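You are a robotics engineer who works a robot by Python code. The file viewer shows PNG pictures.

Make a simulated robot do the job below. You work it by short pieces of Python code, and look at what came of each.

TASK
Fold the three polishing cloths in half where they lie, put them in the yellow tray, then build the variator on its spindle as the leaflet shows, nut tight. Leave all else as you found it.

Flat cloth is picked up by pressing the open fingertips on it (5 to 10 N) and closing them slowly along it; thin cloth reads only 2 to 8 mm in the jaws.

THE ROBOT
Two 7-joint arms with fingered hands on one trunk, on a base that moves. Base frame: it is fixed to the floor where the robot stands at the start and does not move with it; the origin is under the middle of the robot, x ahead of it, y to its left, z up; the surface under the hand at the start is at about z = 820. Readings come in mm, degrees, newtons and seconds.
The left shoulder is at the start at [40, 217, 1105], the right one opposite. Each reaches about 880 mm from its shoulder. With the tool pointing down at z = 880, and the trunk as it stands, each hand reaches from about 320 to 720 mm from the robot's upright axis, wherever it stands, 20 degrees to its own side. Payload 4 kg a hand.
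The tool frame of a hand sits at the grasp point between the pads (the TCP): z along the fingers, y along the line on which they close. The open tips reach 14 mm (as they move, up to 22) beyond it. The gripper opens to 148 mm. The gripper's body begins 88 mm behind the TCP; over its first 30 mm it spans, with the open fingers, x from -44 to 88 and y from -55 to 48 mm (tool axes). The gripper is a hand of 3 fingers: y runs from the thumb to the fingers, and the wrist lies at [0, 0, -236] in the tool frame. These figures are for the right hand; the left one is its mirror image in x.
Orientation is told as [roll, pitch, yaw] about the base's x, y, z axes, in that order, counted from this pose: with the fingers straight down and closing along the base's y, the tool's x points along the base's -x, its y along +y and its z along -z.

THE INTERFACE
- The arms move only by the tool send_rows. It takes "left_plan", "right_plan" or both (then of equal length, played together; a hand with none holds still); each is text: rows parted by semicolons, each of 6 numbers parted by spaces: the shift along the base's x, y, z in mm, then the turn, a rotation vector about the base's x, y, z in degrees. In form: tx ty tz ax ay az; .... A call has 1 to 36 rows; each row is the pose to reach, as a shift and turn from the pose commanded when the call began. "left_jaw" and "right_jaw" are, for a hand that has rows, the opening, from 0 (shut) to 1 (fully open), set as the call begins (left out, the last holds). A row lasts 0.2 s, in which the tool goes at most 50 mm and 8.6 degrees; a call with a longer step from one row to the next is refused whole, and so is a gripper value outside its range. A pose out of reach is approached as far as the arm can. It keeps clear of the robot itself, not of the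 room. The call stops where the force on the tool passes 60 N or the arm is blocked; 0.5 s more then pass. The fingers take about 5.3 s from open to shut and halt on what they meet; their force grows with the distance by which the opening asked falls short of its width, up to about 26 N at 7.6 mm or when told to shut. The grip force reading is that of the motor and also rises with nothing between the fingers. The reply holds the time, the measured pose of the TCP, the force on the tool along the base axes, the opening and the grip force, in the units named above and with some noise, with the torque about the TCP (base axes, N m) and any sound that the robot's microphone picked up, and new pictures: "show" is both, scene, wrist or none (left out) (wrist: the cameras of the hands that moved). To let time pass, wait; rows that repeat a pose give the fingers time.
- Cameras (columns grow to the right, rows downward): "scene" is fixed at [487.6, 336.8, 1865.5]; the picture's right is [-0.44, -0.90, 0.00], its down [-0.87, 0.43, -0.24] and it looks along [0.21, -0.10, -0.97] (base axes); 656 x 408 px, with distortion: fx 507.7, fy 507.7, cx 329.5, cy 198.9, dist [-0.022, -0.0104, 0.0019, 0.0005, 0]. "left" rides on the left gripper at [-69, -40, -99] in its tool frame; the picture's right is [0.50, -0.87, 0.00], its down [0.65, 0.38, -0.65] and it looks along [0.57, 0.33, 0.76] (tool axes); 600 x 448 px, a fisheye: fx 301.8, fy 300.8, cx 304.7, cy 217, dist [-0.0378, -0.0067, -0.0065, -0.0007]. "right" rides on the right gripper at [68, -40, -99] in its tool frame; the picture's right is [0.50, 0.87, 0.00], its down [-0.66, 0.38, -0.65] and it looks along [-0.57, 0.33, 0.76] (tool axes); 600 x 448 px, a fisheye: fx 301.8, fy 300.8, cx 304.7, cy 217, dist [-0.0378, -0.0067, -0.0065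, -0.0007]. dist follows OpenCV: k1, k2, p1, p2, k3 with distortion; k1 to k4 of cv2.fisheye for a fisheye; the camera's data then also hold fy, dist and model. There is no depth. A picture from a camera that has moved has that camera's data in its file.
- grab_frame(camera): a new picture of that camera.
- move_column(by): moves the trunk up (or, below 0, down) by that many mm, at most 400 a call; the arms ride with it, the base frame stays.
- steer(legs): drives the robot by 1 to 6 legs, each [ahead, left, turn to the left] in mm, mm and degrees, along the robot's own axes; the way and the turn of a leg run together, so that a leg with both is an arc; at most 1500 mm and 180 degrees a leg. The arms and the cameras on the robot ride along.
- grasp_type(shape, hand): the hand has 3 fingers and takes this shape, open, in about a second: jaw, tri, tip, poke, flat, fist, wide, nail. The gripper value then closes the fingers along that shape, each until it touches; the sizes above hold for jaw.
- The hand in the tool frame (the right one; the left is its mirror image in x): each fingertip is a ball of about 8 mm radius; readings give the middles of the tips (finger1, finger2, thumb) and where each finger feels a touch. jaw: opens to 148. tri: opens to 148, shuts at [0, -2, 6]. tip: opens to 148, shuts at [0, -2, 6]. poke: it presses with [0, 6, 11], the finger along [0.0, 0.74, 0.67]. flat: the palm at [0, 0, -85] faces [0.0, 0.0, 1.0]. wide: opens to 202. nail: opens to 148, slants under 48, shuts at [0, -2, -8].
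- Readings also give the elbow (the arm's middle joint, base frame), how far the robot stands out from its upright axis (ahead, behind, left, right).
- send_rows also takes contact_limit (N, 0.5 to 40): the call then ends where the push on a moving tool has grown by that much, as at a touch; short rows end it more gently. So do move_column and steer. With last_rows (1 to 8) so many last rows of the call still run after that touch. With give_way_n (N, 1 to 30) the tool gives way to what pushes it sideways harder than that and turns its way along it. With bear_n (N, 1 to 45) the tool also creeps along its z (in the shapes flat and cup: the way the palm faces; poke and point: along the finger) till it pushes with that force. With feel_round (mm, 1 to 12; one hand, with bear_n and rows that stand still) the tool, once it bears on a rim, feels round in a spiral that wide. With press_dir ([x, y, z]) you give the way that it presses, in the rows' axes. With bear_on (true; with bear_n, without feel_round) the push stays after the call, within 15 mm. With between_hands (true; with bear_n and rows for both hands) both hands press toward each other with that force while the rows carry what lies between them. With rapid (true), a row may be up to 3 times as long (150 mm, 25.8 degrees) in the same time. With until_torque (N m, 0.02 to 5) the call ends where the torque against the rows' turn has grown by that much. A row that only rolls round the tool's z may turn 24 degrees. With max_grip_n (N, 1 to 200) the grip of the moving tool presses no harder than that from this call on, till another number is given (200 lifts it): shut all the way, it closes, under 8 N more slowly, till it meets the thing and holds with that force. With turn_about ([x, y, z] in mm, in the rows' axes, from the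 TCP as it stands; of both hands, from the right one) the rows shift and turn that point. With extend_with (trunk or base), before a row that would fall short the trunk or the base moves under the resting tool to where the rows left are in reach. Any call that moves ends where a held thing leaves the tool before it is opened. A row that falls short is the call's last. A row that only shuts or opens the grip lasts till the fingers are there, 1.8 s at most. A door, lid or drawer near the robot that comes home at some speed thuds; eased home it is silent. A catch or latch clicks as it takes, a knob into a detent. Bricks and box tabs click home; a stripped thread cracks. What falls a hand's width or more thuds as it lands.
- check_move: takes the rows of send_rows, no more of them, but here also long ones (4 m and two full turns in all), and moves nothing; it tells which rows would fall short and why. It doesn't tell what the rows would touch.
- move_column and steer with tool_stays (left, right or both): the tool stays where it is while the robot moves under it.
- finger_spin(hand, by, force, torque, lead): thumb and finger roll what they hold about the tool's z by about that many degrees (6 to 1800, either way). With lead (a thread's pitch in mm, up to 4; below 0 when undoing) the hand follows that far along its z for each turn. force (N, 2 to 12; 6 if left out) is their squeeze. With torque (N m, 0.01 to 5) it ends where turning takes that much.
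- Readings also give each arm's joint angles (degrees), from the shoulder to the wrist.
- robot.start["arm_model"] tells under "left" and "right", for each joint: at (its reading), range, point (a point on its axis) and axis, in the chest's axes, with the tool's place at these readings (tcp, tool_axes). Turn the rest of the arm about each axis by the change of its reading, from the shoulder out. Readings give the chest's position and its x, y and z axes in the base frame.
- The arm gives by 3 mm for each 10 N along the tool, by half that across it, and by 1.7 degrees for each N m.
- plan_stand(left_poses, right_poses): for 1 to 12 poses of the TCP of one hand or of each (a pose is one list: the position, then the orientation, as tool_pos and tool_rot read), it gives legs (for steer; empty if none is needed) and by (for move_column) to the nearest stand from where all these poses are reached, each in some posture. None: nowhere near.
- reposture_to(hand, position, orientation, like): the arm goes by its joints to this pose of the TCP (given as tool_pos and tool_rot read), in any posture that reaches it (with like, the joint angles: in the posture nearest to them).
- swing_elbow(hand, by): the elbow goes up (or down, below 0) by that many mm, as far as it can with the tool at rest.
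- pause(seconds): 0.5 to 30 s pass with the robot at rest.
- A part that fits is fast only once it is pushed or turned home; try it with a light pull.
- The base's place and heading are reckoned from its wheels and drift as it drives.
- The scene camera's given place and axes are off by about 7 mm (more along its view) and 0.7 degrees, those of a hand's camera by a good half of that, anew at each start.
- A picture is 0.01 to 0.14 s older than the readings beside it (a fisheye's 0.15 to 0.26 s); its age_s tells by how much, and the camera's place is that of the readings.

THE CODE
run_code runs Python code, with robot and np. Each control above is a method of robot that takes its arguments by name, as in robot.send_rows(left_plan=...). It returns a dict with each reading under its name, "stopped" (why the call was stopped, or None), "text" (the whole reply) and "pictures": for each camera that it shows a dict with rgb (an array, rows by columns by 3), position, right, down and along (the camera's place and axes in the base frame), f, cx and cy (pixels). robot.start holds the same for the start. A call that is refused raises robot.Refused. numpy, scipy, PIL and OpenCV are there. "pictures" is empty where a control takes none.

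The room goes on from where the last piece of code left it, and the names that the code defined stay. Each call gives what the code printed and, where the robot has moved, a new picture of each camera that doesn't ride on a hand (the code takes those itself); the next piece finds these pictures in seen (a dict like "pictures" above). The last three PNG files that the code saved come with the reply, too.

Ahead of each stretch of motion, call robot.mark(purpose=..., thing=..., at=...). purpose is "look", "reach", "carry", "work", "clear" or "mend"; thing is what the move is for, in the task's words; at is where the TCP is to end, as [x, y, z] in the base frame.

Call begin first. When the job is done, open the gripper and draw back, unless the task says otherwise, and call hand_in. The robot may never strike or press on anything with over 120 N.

Request:
begin()

```text
The code runs in /workdir/runs/start0.
clock: 0.0
left_tool_pos: [402.3, 490.4, 1065.4]
left_tool_rot: [-0.1, 0.1, 0.0]
left_ft_force: [0.0, 0.0, 0.0]
left_ft_torque: [0.0, 0.0, 0.0]
left_opening: 147.8
left_grip_force: 0.1
left_shape: jaw
left_fingertips: [[-71.3, 41.6, 5.1], [71.3, 40.3, 6.2], [-1.0, -82.8, 6.0]]
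left_joint angles: [-11.9, 133.1, 1.9, 92.7, -75.2, 92.7, -114.3]
left_elbow: [121.0, 482.0, 1344.0]
right_tool_pos: [451.8, -26.7, 1055.5]
right_tool_rot: [0.0, 0.1, -0.2]
right_ft_force: [0.0, 0.0, 0.0]
right_ft_torque: [0.0, 0.0, 0.0]
right_opening: 147.8
right_grip_force: 0.0
right_shape: jaw
right_fingertips: [[70.5, 40.4, 6.1], [-70.8, 41.1, 6.1], [-0.2, -82.2, 5.8]]
right_joint angles: [111.3, 16.6, -84.8, 94.1, -111.5, 123.2, 127.5]
right_elbow: [373.0, -292.0, 1238.0]
trunk travel left (down, up): [-275.0, 231.0]
robot x, y, heading: [2.5, 0.4, -0.0]
stands out: [540.0, 280.0, 560.0, 350.0]
chest position: [4.3, 1.8, 1104.2]
chest axes: [[1.0, 0.0, -0.0039], [0.0, 1.0, -0.0016], [0.0039, 0.0016, 1.0]]
at 0 s; pictures: scene
```

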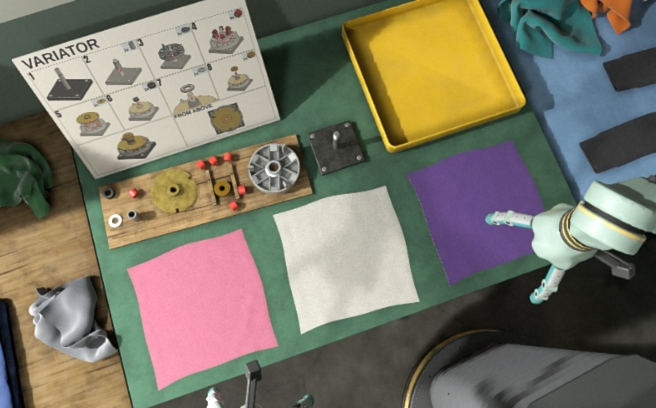

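```python
import cv2, os, json
from PIL import Image
print(robot.start.keys())
print({k:(v if k!='pictures' else None) for k,v in robot.start.items() if k not in('text',)})
def save(img,name,scale=1):
    im=Image.fromarray(np.asarray(img).astype(np.uint8))
    if scale!=1: im=im.resize((int(im.width*scale),int(im.height*scale)),Image.BICUBIC)
    im.save(name)
P={}
for c in ['scene','left','right']:
    r=robot.grab_frame(camera=c)
    print(r.keys())
    p=r['pictures'][c] if 'pictures' in r else r
    P[c]=p
    print({k:v for k,v in p.items() if k!='rgb'})
save(P['scene']['rgb'],'scene.png',2.5)
save(P['left']['rgb'],'left.png',2)
save(P['right']['rgb'],'right.png',2)
```

```text
dict_keys(['stopped', 'text', 'clock', 'left_tool_pos', 'left_tool_rot', 'left_ft_force', 'left_ft_torque', 'left_opening', 'left_grip_force', 'left_shape', 'left_fingertips', 'left_joint angles', 'left_elbow', 'right_tool_pos', 'right_tool_rot', 'right_ft_force', 'right_ft_torque', 'right_opening', 'right_grip_force', 'right_shape', 'right_fingertips', 'right_joint angles', 'right_elbow', 'trunk travel left (down, up)', 'robot x, y, heading', 'stands out', 'chest position', 'chest axes', 'pictures', 'arm_model'])
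{'stopped': None, 'clock': 0.0, 'left_tool_pos': [402.3, 490.4, 1065.4], 'left_tool_rot': [-0.1, 0.1, 0.0], 'left_ft_force': [0.0, 0.0, 0.0], 'left_ft_torque': [0.0, 0.0, 0.0], 'left_opening': 147.8, 'left_grip_force': 0.1, 'left_shape': 'jaw', 'left_fingertips': [[-71.3, 41.6, 5.1], [71.3, 40.3, 6.2], [-1.0, -82.8, 6.0]], 'left_joint angles': [-11.9, 133.1, 1.9, 92.7, -75.2, 92.7, -114.3], 'left_elbow': [121.0, 482.0, 1344.0], 'right_tool_pos': [451.8, -26.7, 1055.5], 'right_tool_rot': [0.0, 0.1, -0.2], 'right_ft_force': [0.0, 0.0, 0.0], 'right_ft_torque': [0.0, 0.0, 0.0], 'right_opening': 147.8, 'right_grip_force': 0.0, 'right_shape': 'jaw', 'right_fingertips': [[70.5, 40.4, 6.1], [-70.8, 41.1, 6.1], [-0.2, -82.2, 5.8]], 'right_joint angles': [111.3, 16.6, -84.8, 94.1, -111.5, 123.2, 127.5], 'right_elbow': [373.0, -292.0, 1238.0], 'trunk travel left (down, up)': [-275.0, 231.0], 'robot x, y, heading': [2.5, 0.4, -0.0], 'stands out': [540.0, 280.0, 560.0, 350.0], 'chest position': [4.3, 1.8, 1104.2], 'chest axes': [[1.0, 0.0, -0.0039], [0.0, 1.0, -0.0016], [0.0039, 0.0016, 1.0]], 'pictures': None, 'arm_model': {'left': {'at': [-11.94, 133.15, 1.9, 92.66, -75.19, 92.65, -114.33], 'range': [[-66.0, 170.0], [-23.0, 147.0], [-147.0, 147.0], [2.0, 144.0], [-164.0, 164.0], [-164.0, 164.0], [-172.0, 172.0]], 'point': [[35.7, 144.6, 1.2], [35.7, 214.8, 1.3], [50.9, 294.6, 74.8], [115.9, 480.2, 240.9], [208.2, 497.0, 242.1], [392.6, 486.4, 202.4], [392.9, 486.6, 147.4]], 'axis': [[0.0, -1.0, -0.0016], [0.9792, 0.0003, -0.2031], [-0.1389, -0.7285, -0.6708], [-0.1157, 0.6847, -0.7196], [-0.976, 0.0561, 0.2103], [-0.3594, 0.788, 0.4999], [-0.0054, -0.0021, 1.0]], 'slides': [False, False, False, False, False, False, False], 'tcp': [393.9, 486.9, -33.3], 'tool_axes': [[-1.0, 0.0001,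 -0.0054], [0.0001, 1.0, 0.0021], [0.0054, 0.0021, -1.0]]}, 'right': {'at': [111.27, 16.61, -84.79, 94.06, -111.48, 123.24, 127.53], 'range': [[-66.0, 170.0], [-23.0, 147.0], [-147.0, 147.0], [2.0, 144.0], [-164.0, 164.0], [-164.0, 164.0], [-172.0, 172.0]], 'point': [[35.7, -148.2, 0.7], [35.7, -218.3, 0.6], [133.4, -249.7, 39.0], [368.3, -294.3, 134.4], [410.4, -214.4, 160.0], [442.1, -30.9, 191.2], [442.4, -30.7, 136.2]], 'axis': [[0.0, -1.0, -0.0016], [0.3665, 0.0015, -0.9304], [0.8916, -0.2864, 0.3507], [-0.3891, -0.0885, 0.9169], [0.1678, 0.9719, 0.1651], [-0.5226, 0.6899, -0.5009], [0.0058, 0.0033, -1.0]], 'slides': [False, False, False, False, False, False, False], 'tcp': [443.5, -30.1, -44.5], 'tool_axes': [[-1.0, 0.0029, -0.0058], [0.0029, 1.0, 0.0033], [0.0058, 0.0033, -1.0]]}}}
dict_keys(['stopped', 'text', 'taken', 'pictures'])
{'position': array([ 487.6,  336.8, 1865.5]), 'right': array([-0.4379, -0.899 ,  0.    ]), 'down': array([-0.8736,  0.4255, -0.2362]), 'along': array([ 0.2124, -0.1034, -0.9717]), 'f': 507.7, 'cx': 329.5, 'cy': 198.9, 'fy': 507.7, 'dist': array([-0.022 , -0.0104,  0.0019,  0.0005,  0.    ]), 'model': 'radial', 'age_s': 0.099}
dict_keys(['stopped', 'text', 'taken', 'pictures'])
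{'position': array([ 471.3,  451.2, 1164.1]), 'right': array([-0.5002, -0.866 ,  0.0017]), 'down': array([-0.6532,  0.3786,  0.6558]), 'along': array([-0.5685,  0.327 , -0.7549]), 'f': 301.8, 'cx': 304.7, 'cy': 217.0, 'fy': 300.8, 'dist': array([-0.0378, -0.0067, -0.0065, -0.0007]), 'model': 'fisheye', 'age_s': 0.231}
dict_keys(['stopped', 'text', 'taken', 'pictures'])
{'position': array([ 384.1,  -66.4, 1154.5]), 'right': array([-0.4976,  0.8674,  0.0023]), 'down': array([0.6581, 0.3757, 0.6525]), 'along': array([ 0.5651,  0.3261, -0.7578]), 'f': 301.8, 'cx': 304.7, 'cy': 217.0, 'fy': 300.8, 'dist': array([-0.0378, -0.0067, -0.0065, -0.0007]), 'model': 'fisheye', 'age_s': 0.213}
at 0 s; pictures: scene.png, left.png, right.png
```

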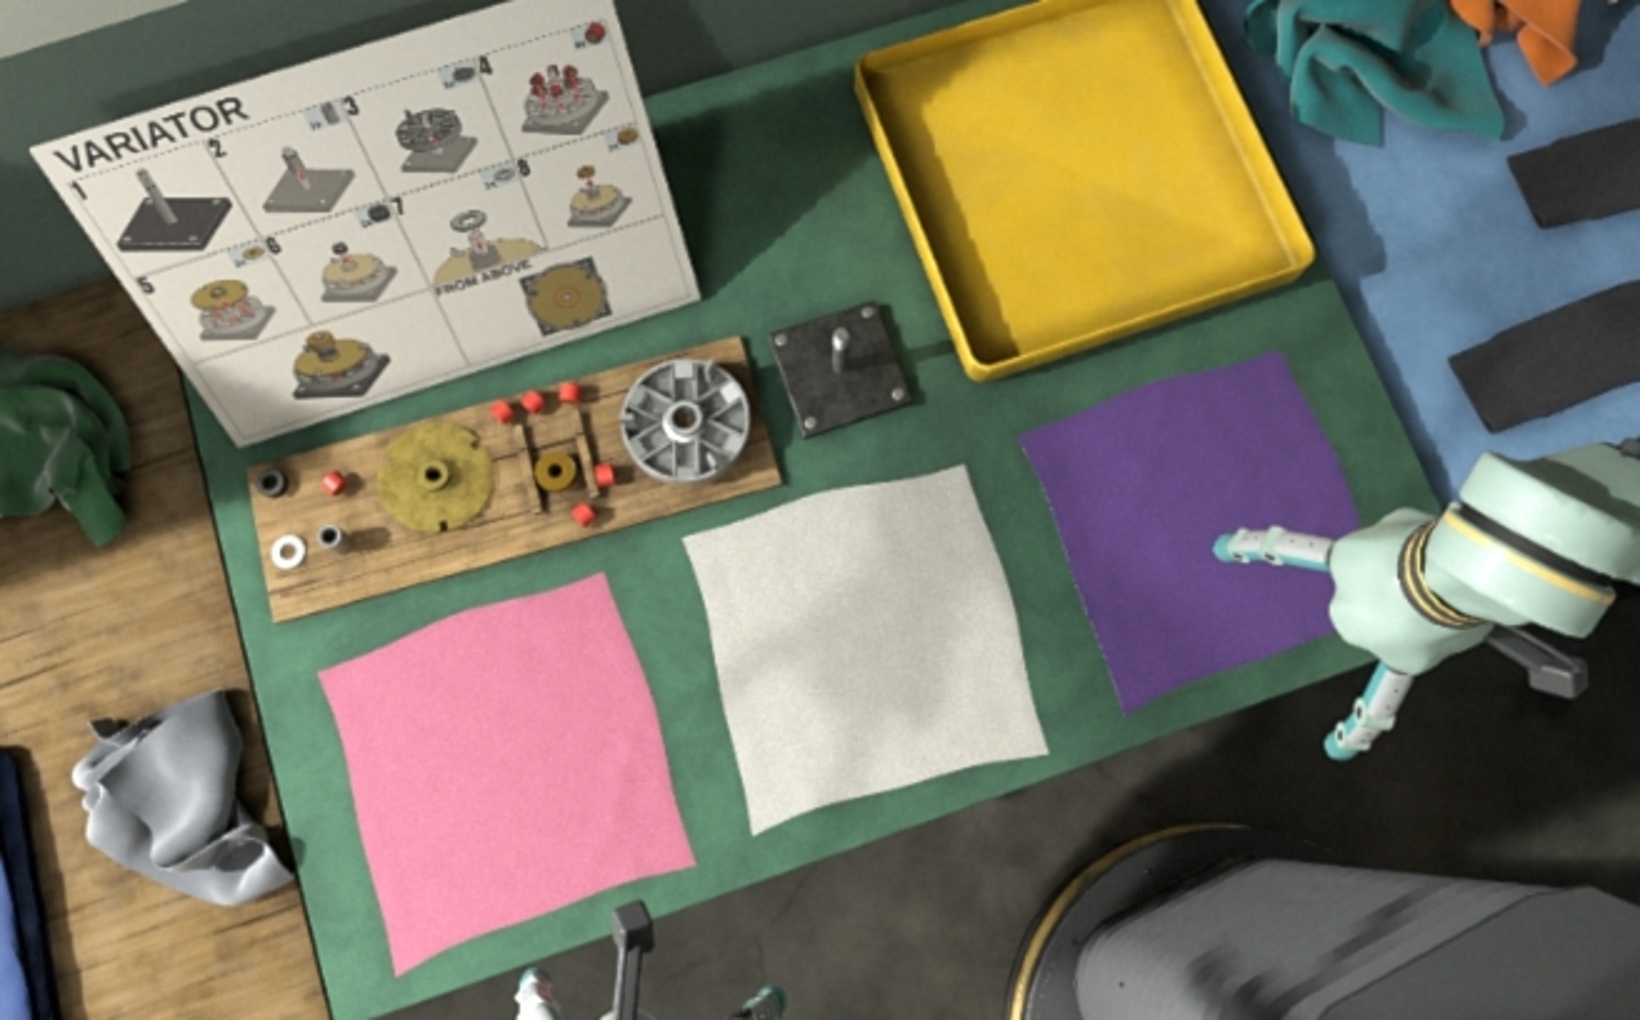

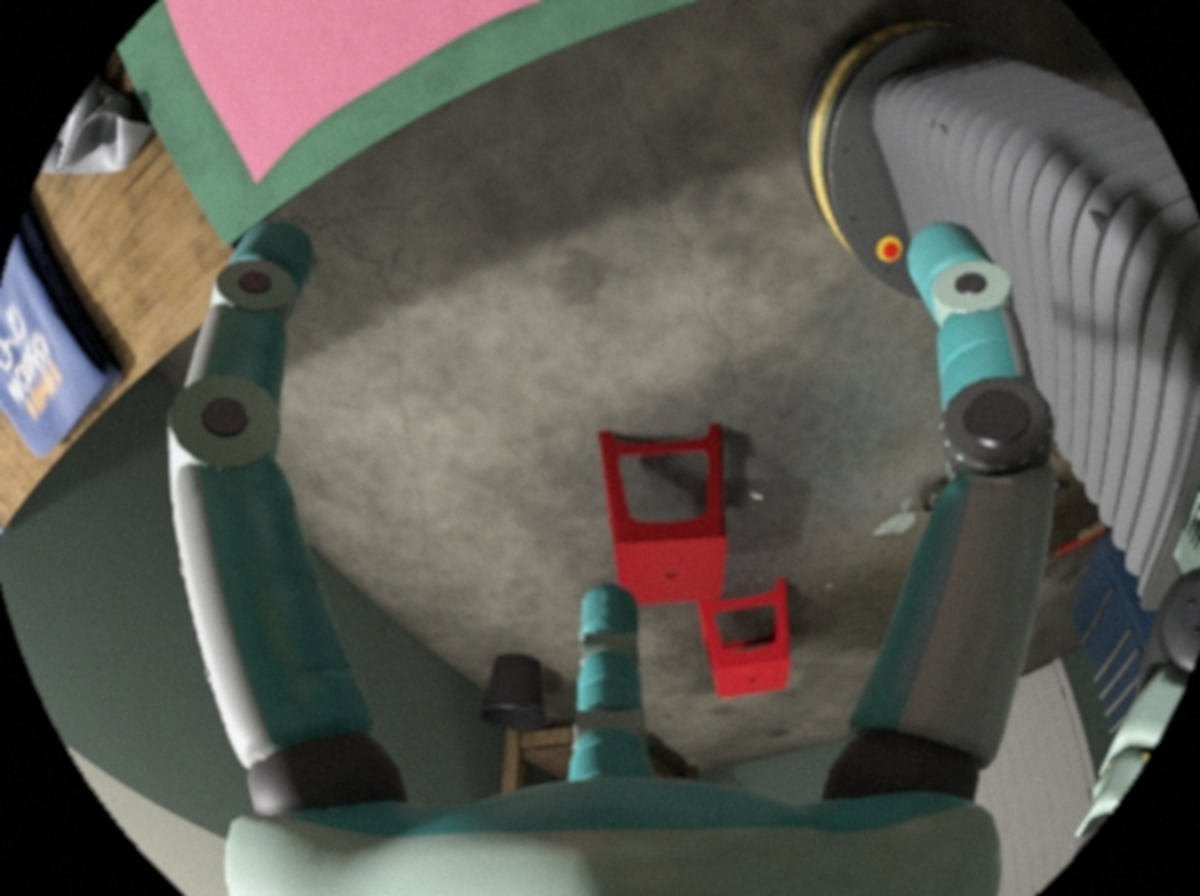

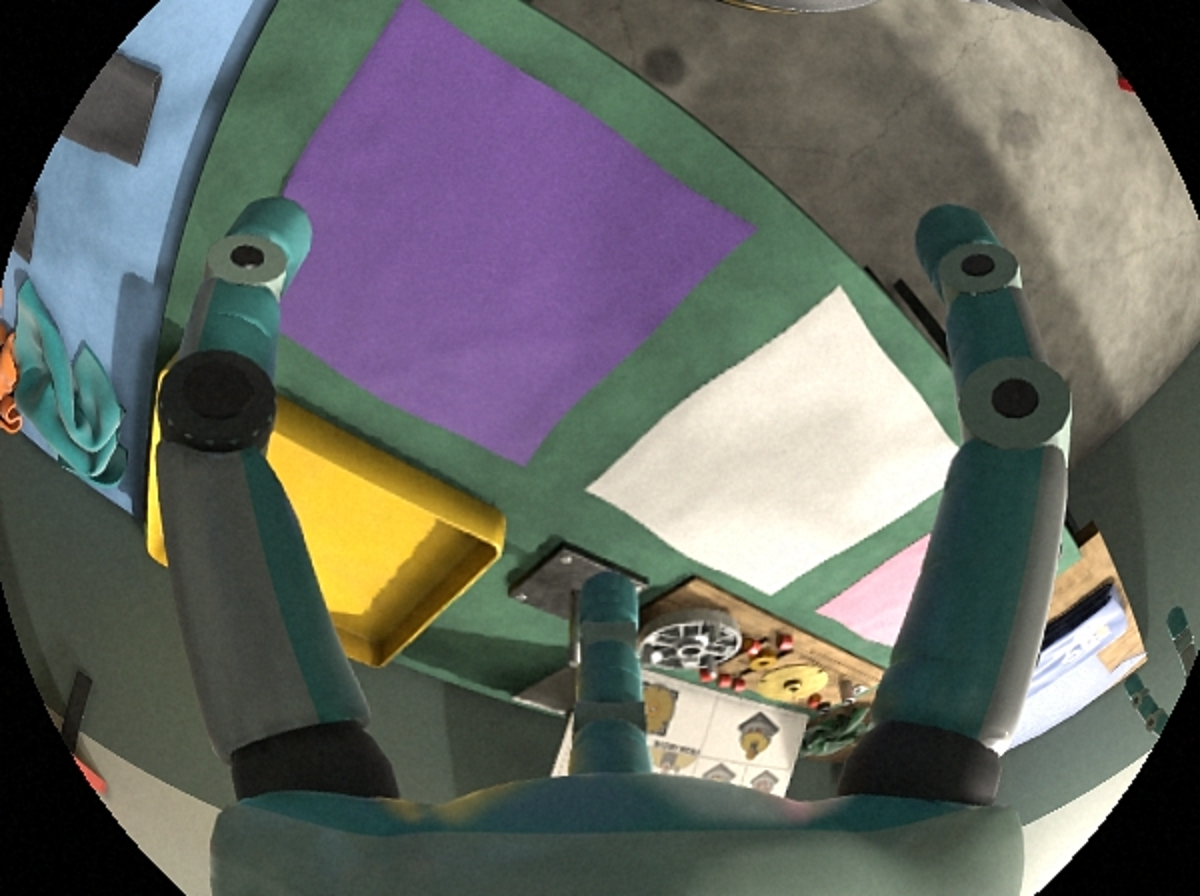

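```python
def grab(c,n=1):
    ims=[]
    for i in range(n):
        p=robot.grab_frame(camera=c)['pictures'][c]
        ims.append(p['rgb'].astype(np.float32))
    p=dict(p); p['rgb']=np.mean(ims,0); 
    return p
def Kmat(p): return np.array([[p['f'],0,p['cx']],[0,p['fy'],p['cy']],[0,0,1.]])
def ray(p,uv):
    uv=np.array(uv,float).reshape(-1,1,2)
    if p['model']=='fisheye':
        x=(uv[:,0,0]-p['cx'])/p['f']; y=(uv[:,0,1]-p['cy'])/p['fy']
        td=np.hypot(x,y); k=p['dist']; th=td.copy()
        for i in range(30):
            t2=th*th
            f=th*(1+k[0]*t2+k[1]*t2**2+k[2]*t2**3+k[3]*t2**4)-td
            df=1+3*k[0]*t2+5*k[1]*t2**2+7*k[2]*t2**3+9*k[3]*t2**4
            th=th-f/df
        s=np.sin(th)/np.maximum(td,1e-9)
        d=np.stack([x*s,y*s,np.cos(th)],1)
    else:
        n=cv2.undistortPoints(uv,Kmat(p),np.array(p['dist'],float)).reshape(-1,2)
        d=np.c_[n,np.ones(len(n))]
    R=np.array([p['right'],p['down'],p['along']])
    d=d@R
    return d/np.linalg.norm(d,axis=1,keepdims=True)
def bp(p,uv,z):
    d=ray(p,uv); o=np.array(p['position'])
    t=(z-o[2])/d[:,2]
    r=o+d*t[:,None]
    return r[0] if np.ndim(uv)==1 else r
def proj(p,X):
    X1=np.array(X,float).reshape(-1,3)
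    R=np.array([p['right'],p['down'],p['along']])
    c=(X1-np.array(p['position']))@R.T
    k=p['dist']
    if p['model']=='fisheye':
        r=np.hypot(c[:,0],c[:,1]); th=np.arctan2(r,c[:,2]); t2=th*th
        td=th*(1+k[0]*t2+k[1]*t2**2+k[2]*t2**3+k[3]*t2**4)
        s=td/np.maximum(r,1e-9)
        uv=np.stack([c[:,0]*s*p['f']+p['cx'],c[:,1]*s*p['fy']+p['cy']],1)
    else:
        x=c[:,0]/c[:,2]; y=c[:,1]/c[:,2]; r2=x*x+y*y
        rad=1+k[0]*r2+k[1]*r2**2+k[4]*r2**3
        xd=x*rad+2*k[2]*x*y+k[3]*(r2+2*x*x); yd=y*rad+k[2]*(r2+2*y*y)+2*k[3]*x*y
        uv=np.stack([xd*p['f']+p['cx'],yd*p['fy']+p['cy']],1)
    return uv[0] if np.ndim(X)==1 else uv
def crop(p,box,name,scale=6):
    im=np.clip(p['rgb'],0,255).astype(np.uint8)[box[1]:box[3],box[0]:box[2]]
    im=cv2.resize(im,None,fx=scale,fy=scale,interpolation=cv2.INTER_CUBIC)
    Image.fromarray(im).save(name)
def ortho(p,xr,yr,z,res,name=None,grid=50):
    # top view: up = +x, left = +y
    xs=np.arange(xr[1],xr[0],-1/res); ys=np.arange(yr[1],yr[0],-1/res)
    X,Y=np.meshgrid(xs,ys,indexing='ij')
    uv=proj(p,np.stack([X.ravel(),Y.ravel(),np.full(X.size,z)],1)).astype(np.float32)
    im=cv2.remap(np.clip(p['rgb'],0,255).astype(np.uint8),uv[:,0].reshape(X.shape),uv[:,1].reshape(X.shape),cv2.INTER_CUBIC)
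    raw=im.copy()
    if grid:
        for x in np.arange(np.ceil(xr[0]/grid)*grid,xr[1],grid):
            r=int(round((xr[1]-x)*res)); cv2.line(im,(0,r),(12,r),(0,255,255),1); cv2.putText(im,str(int(x)),(14,r+4),0,0.4,(0,255,255),1)
            for y in np.arange(np.ceil(yr[0]/grid)*grid,yr[1],grid):
                c=int(round((yr[1]-y)*res)); cv2.drawMarker(im,(c,r),(0,255,255),cv2.MARKER_CROSS,5,1)
        for y in np.arange(np.ceil(yr[0]/grid)*grid,yr[1],grid):
            c=int(round((yr[1]-y)*res)); cv2.putText(im,str(int(y)),(c-12,12),0,0.4,(0,255,255),1)
    if name: Image.fromarray(im).save(name)
    return raw
S0=grab('scene',16)
crop(S0,(0,0,290,185),'leaf.png',6)
crop(S0,(90,110,380,255),'parts.png',6)
ortho(S0,(350,1050),(-250,800),820,1.5,'ortho.png')
```

```text
at 0 s; pictures: leaf.png, parts.png, ortho.png
```

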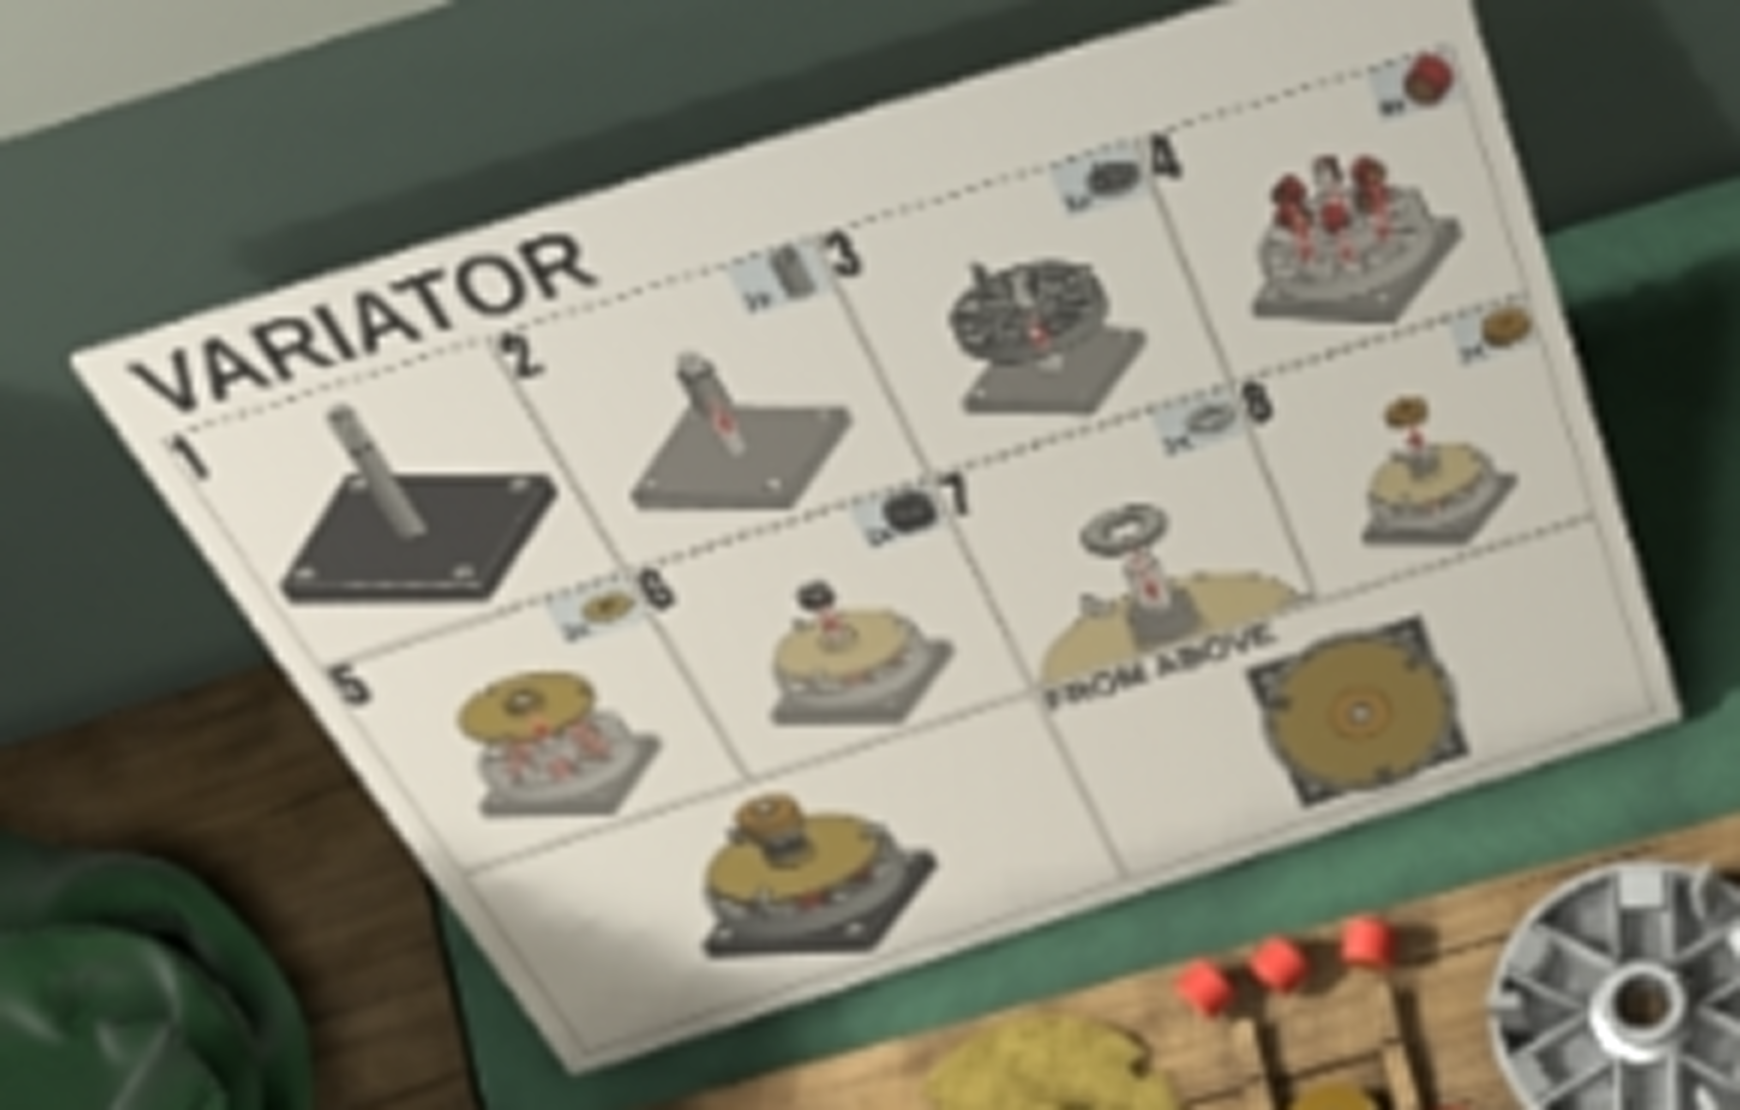

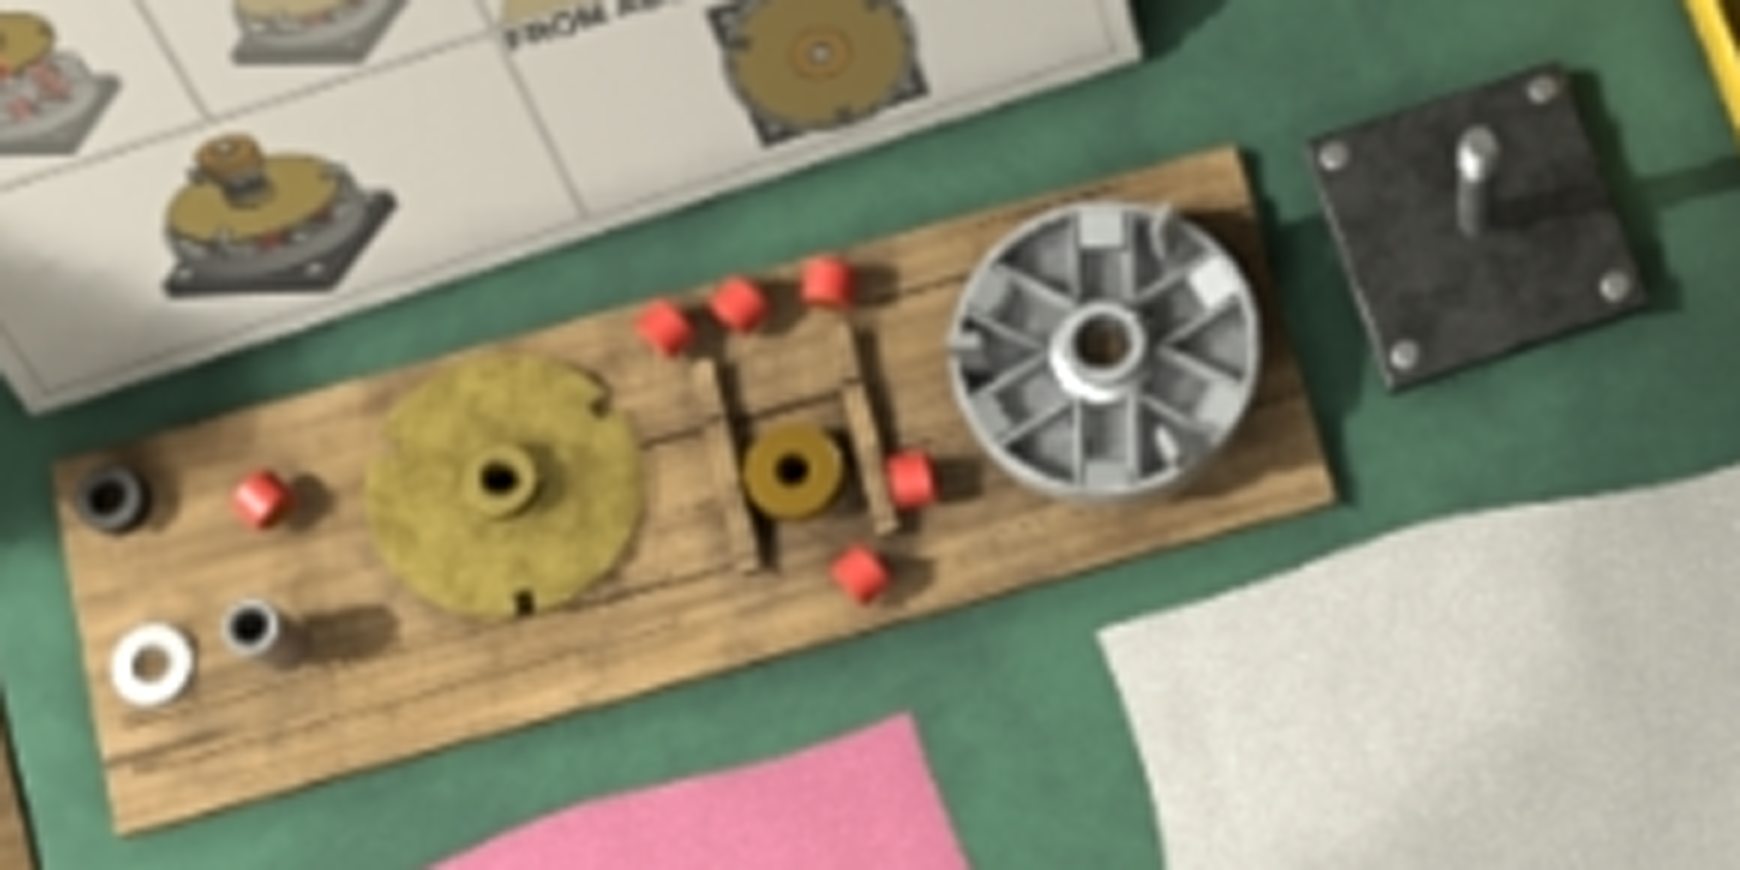

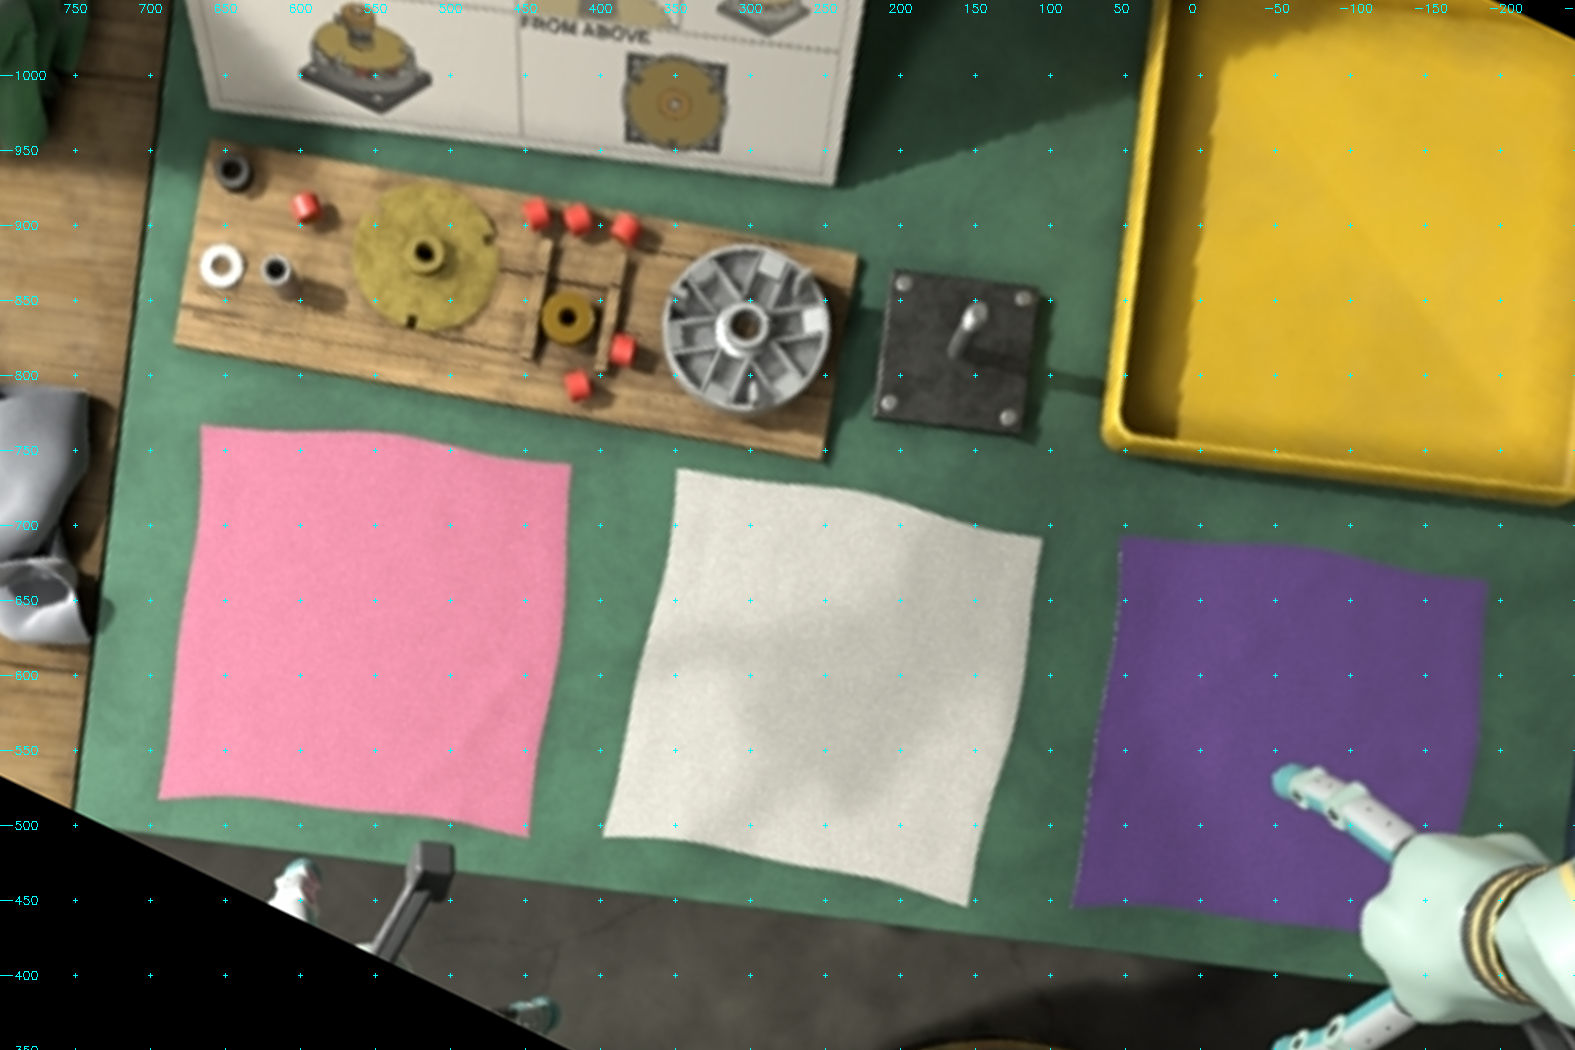

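```python
R0=grab('right',10); L0=grab('left',10)
crop(R0,(380,60,580,300),'a.png',5)
im=np.clip(R0['rgb']*2.2,0,255); save(im,'b.png',2)
save(np.clip(S0['rgb']*2.2,0,255),'c.png',2.5)
for nm,uv,z in [('tray nl',(391,151),865),('tray nr',(526,103),865),('tray fl',(342,26),865),('edge',(140,407),820),('edge',(540,267),820)]:
    print(nm,bp(S0,uv,z).round(0))
for z in (0,400,700,780):
    print(z,bp(R0,[(434,134),(449,141),(472,170)],z).round(0))
for z in (100,200,300): print(z,bp(S0,[(404,400),(420,360),(450,336),(485,330)],z).round(0))
```

```text
tray nl [742.  71. 865.]
tray nr [ 712. -240.  865.]
tray fl [1050.   32.  865.]
edge [504. 738. 820.]
edge [ 397. -101.  820.]
0 [[ 537.  686.    0.]
 [ 518.  775.    0.]
 [ 557. 1005.    0.]]
400 [[484. 426. 400.]
 [472. 483. 400.]
 [497. 634. 400.]]
700 [[444. 230. 700.]
 [437. 265. 700.]
 [452. 355. 700.]]
780 [[434. 178. 780.]
 [428. 206. 780.]
 [440. 281. 780.]]
100 [[ 158.  226.  100.]
 [ 246.  120.  100.]
 [ 270.   -8.  100.]
 [ 235. -124.  100.]]
200 [[177. 232. 200.]
 [260. 132. 200.]
 [282.  12. 200.]
 [249. -98. 200.]]
300 [[196. 239. 300.]
 [273. 144. 300.]
 [294.  31. 300.]
 [263. -71. 300.]]
at 0 s; pictures: a.png, b.png, c.png
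```

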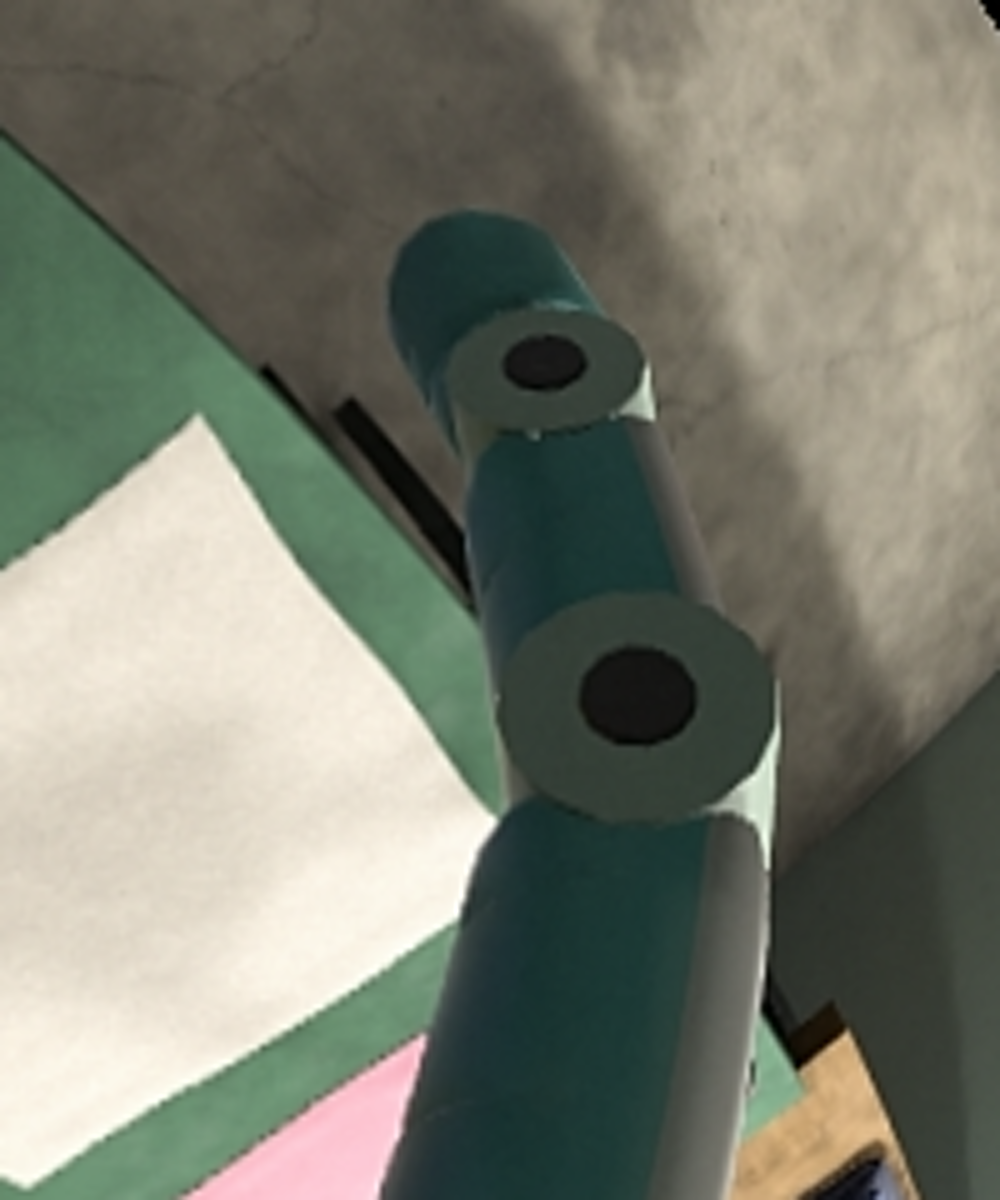

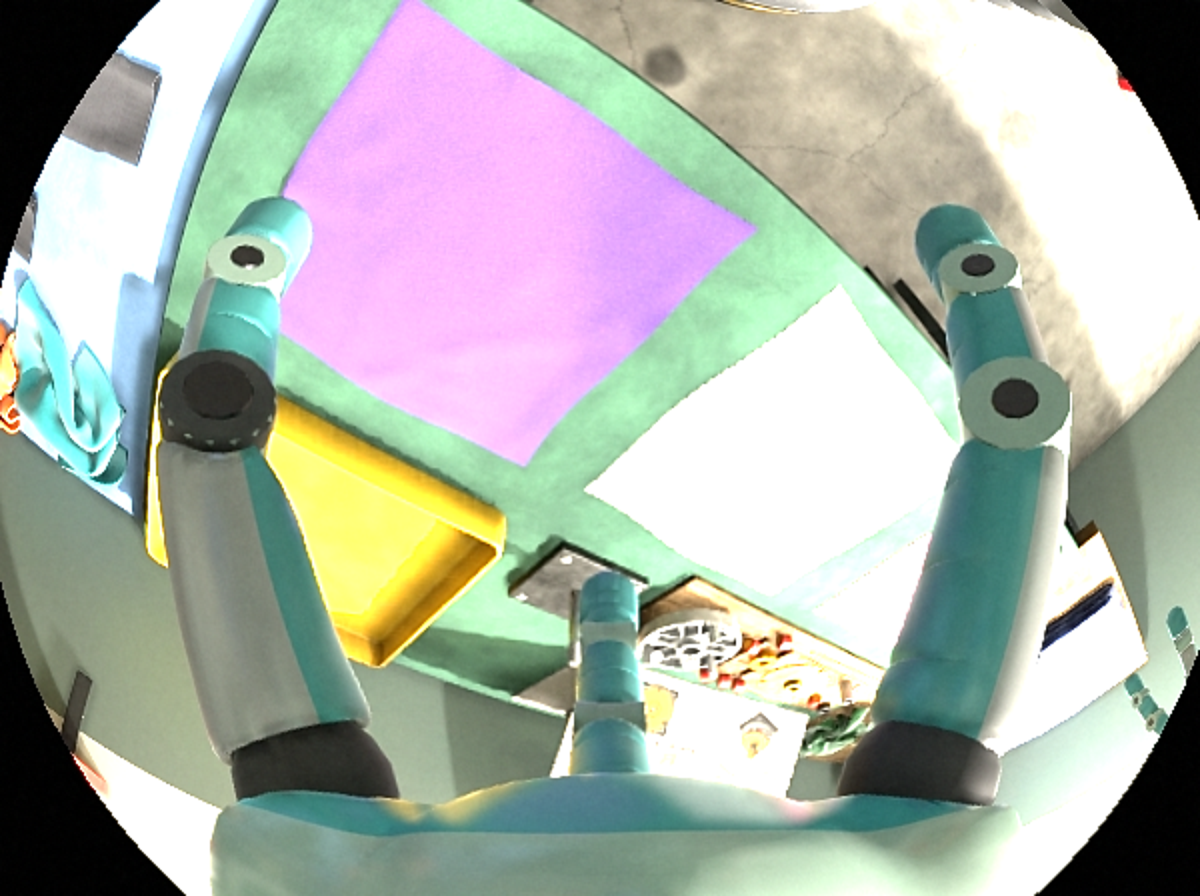

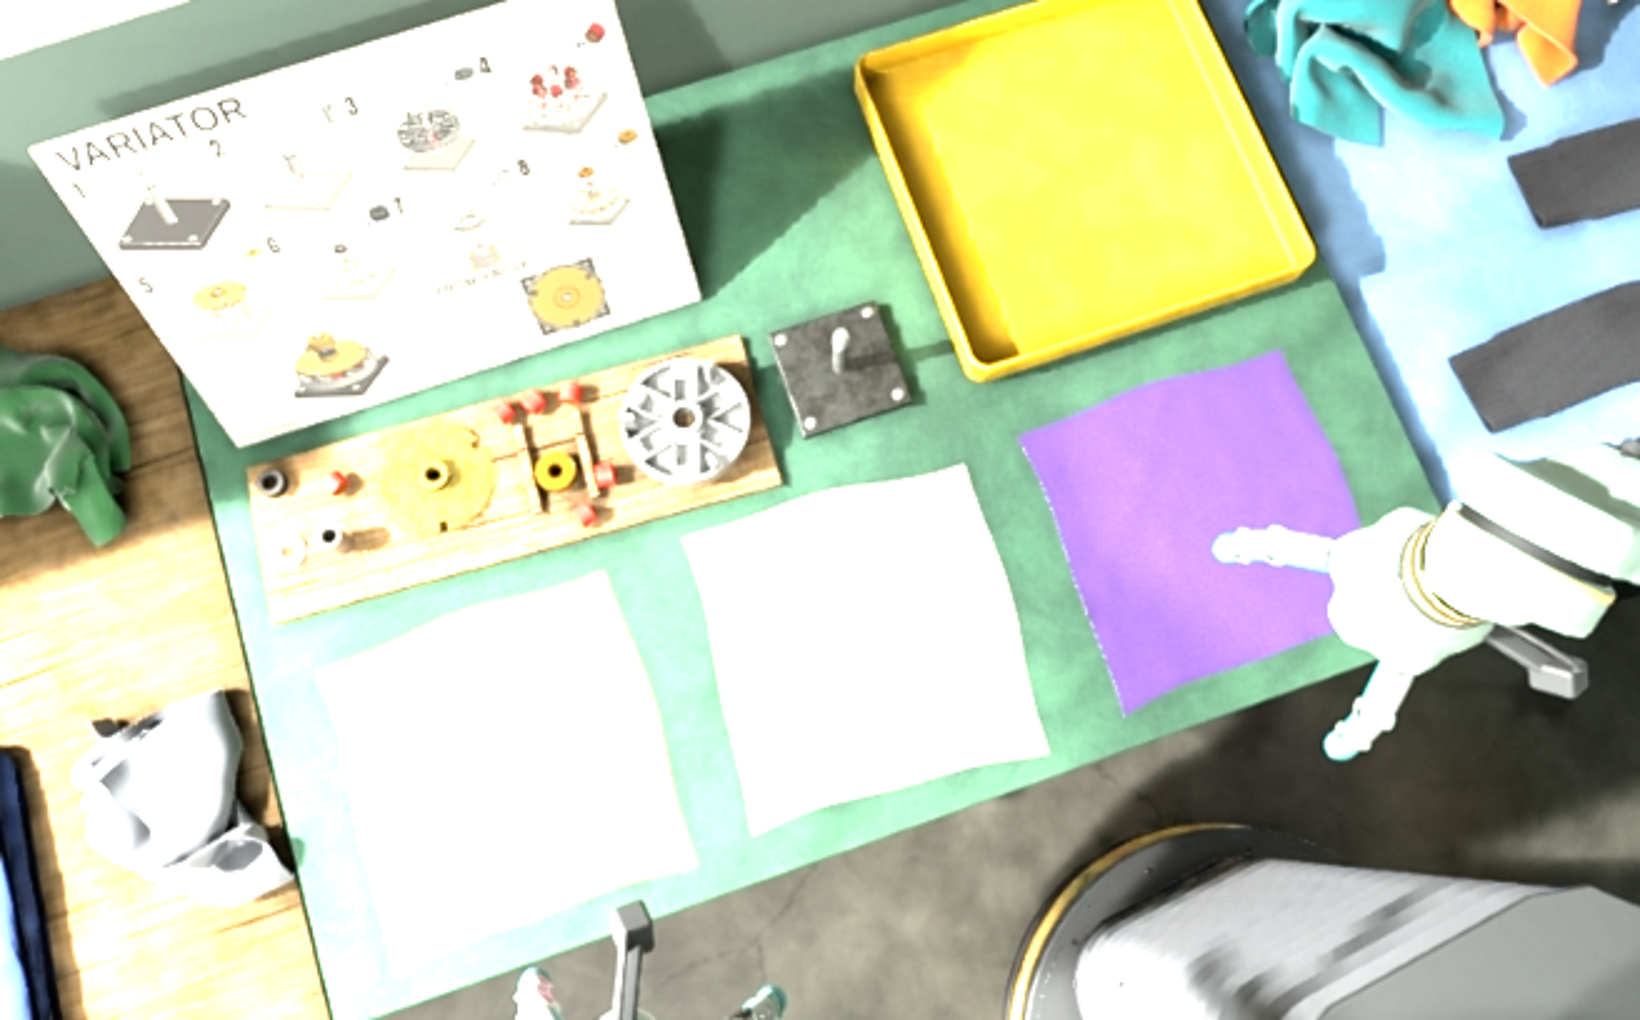

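```python
from scipy.spatial.transform import Rotation as Rot
from scipy.optimize import least_squares
AM=robot.start['arm_model']
R0T=np.diag([-1.,1,-1])
def rpy2R(r): return Rot.from_euler('xyz',r,degrees=True).as_matrix()@R0T
def R2rpy(R): return Rot.from_matrix(R@R0T.T).as_euler('xyz',degrees=True)
def Rz(a): return Rot.from_euler('z',a,degrees=True).as_matrix()
def rodr(a,t):
    K=np.array([[0,-a[2],a[1]],[a[2],0,-a[0]],[-a[1],a[0],0]]); return np.eye(3)+np.sin(t)*K+(1-np.cos(t))*K@K
def fk(h,q,full=False):
    m=AM[h]; R=np.eye(3); t=np.zeros(3); pts=[]
    for i in range(7):
        a=np.array(m['axis'][i]); a=a/np.linalg.norm(a); p=np.array(m['point'][i])
        pts.append(R@p+t)
        Ri=rodr(a,np.radians(q[i]-m['at'][i]))
        t=t+R@(p-Ri@p); R=R@Ri
    P_=R@np.array(m['tcp'])+t; RR=R@np.array(m['tool_axes']).T
    return (P_,RR,np.array(pts)) if full else (P_,RR)
for h in AM:
    pts=np.array(AM[h]['point']); print(h,np.linalg.norm(np.diff(pts,axis=0),axis=1).round(0),np.linalg.norm(pts[3]-pts[1]),np.linalg.norm(pts[5]-pts[3]))
def ik(h,pos,R,q0,base=(0,0,0),cz=1104,w=0.02):
    Rb=Rz(base[2]); pc=Rb.T@(np.array(pos)-np.array([base[0],base[1],cz])); Rc=Rb.T@R
    rg=np.array(AM[h]['range']); q0=np.clip(q0,rg[:,0]+3.1,rg[:,1]-3.1)
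    def f(q):
        p,RR=fk(h,q)
        return np.r_[p-pc,200*Rot.from_matrix(RR@Rc.T).as_rotvec(),w*(q-q0)]
    s=least_squares(f,q0,bounds=(rg[:,0]+3,rg[:,1]-3))
    return s.x,np.linalg.norm(s.fun[:3]),np.degrees(np.linalg.norm(s.fun[3:6])/200)
# trunk outline in left cam
im=np.clip(L0['rgb']*1.3,0,255).astype(np.uint8); im=cv2.resize(im,None,fx=2.5,fy=2.5,interpolation=cv2.INTER_CUBIC)
im2=np.clip(S0['rgb']*1.3,0,255).astype(np.uint8); im2=cv2.resize(im2,None,fx=2.5,fy=2.5,interpolation=cv2.INTER_CUBIC)
a=np.linspace(0,2*np.pi,90)
for p,I in ((L0,im),(S0,im2)):
  for z,r,col in [(200,280,(255,0,0)),(800,100,(0,255,0)),(800,150,(255,255,0)),(800,200,(0,255,255))]:
    uv=(proj(p,np.c_[r*np.cos(a),r*np.sin(a),np.full(90,z)])+.5)*2.5
    for u in uv: cv2.circle(I,(int(u[0]),int(u[1])),2,col,-1)
save(im,'a.png'); save(im2,'b.png')
```

```text
left [ 70. 110. 257.  94. 189.  55.] 366.43875340907925 279.4343930156058
right [ 70. 110. 257.  94. 189.  55.] 366.47128127590025 279.3783098237943
at 0 s; pictures: a.png, b.png
```

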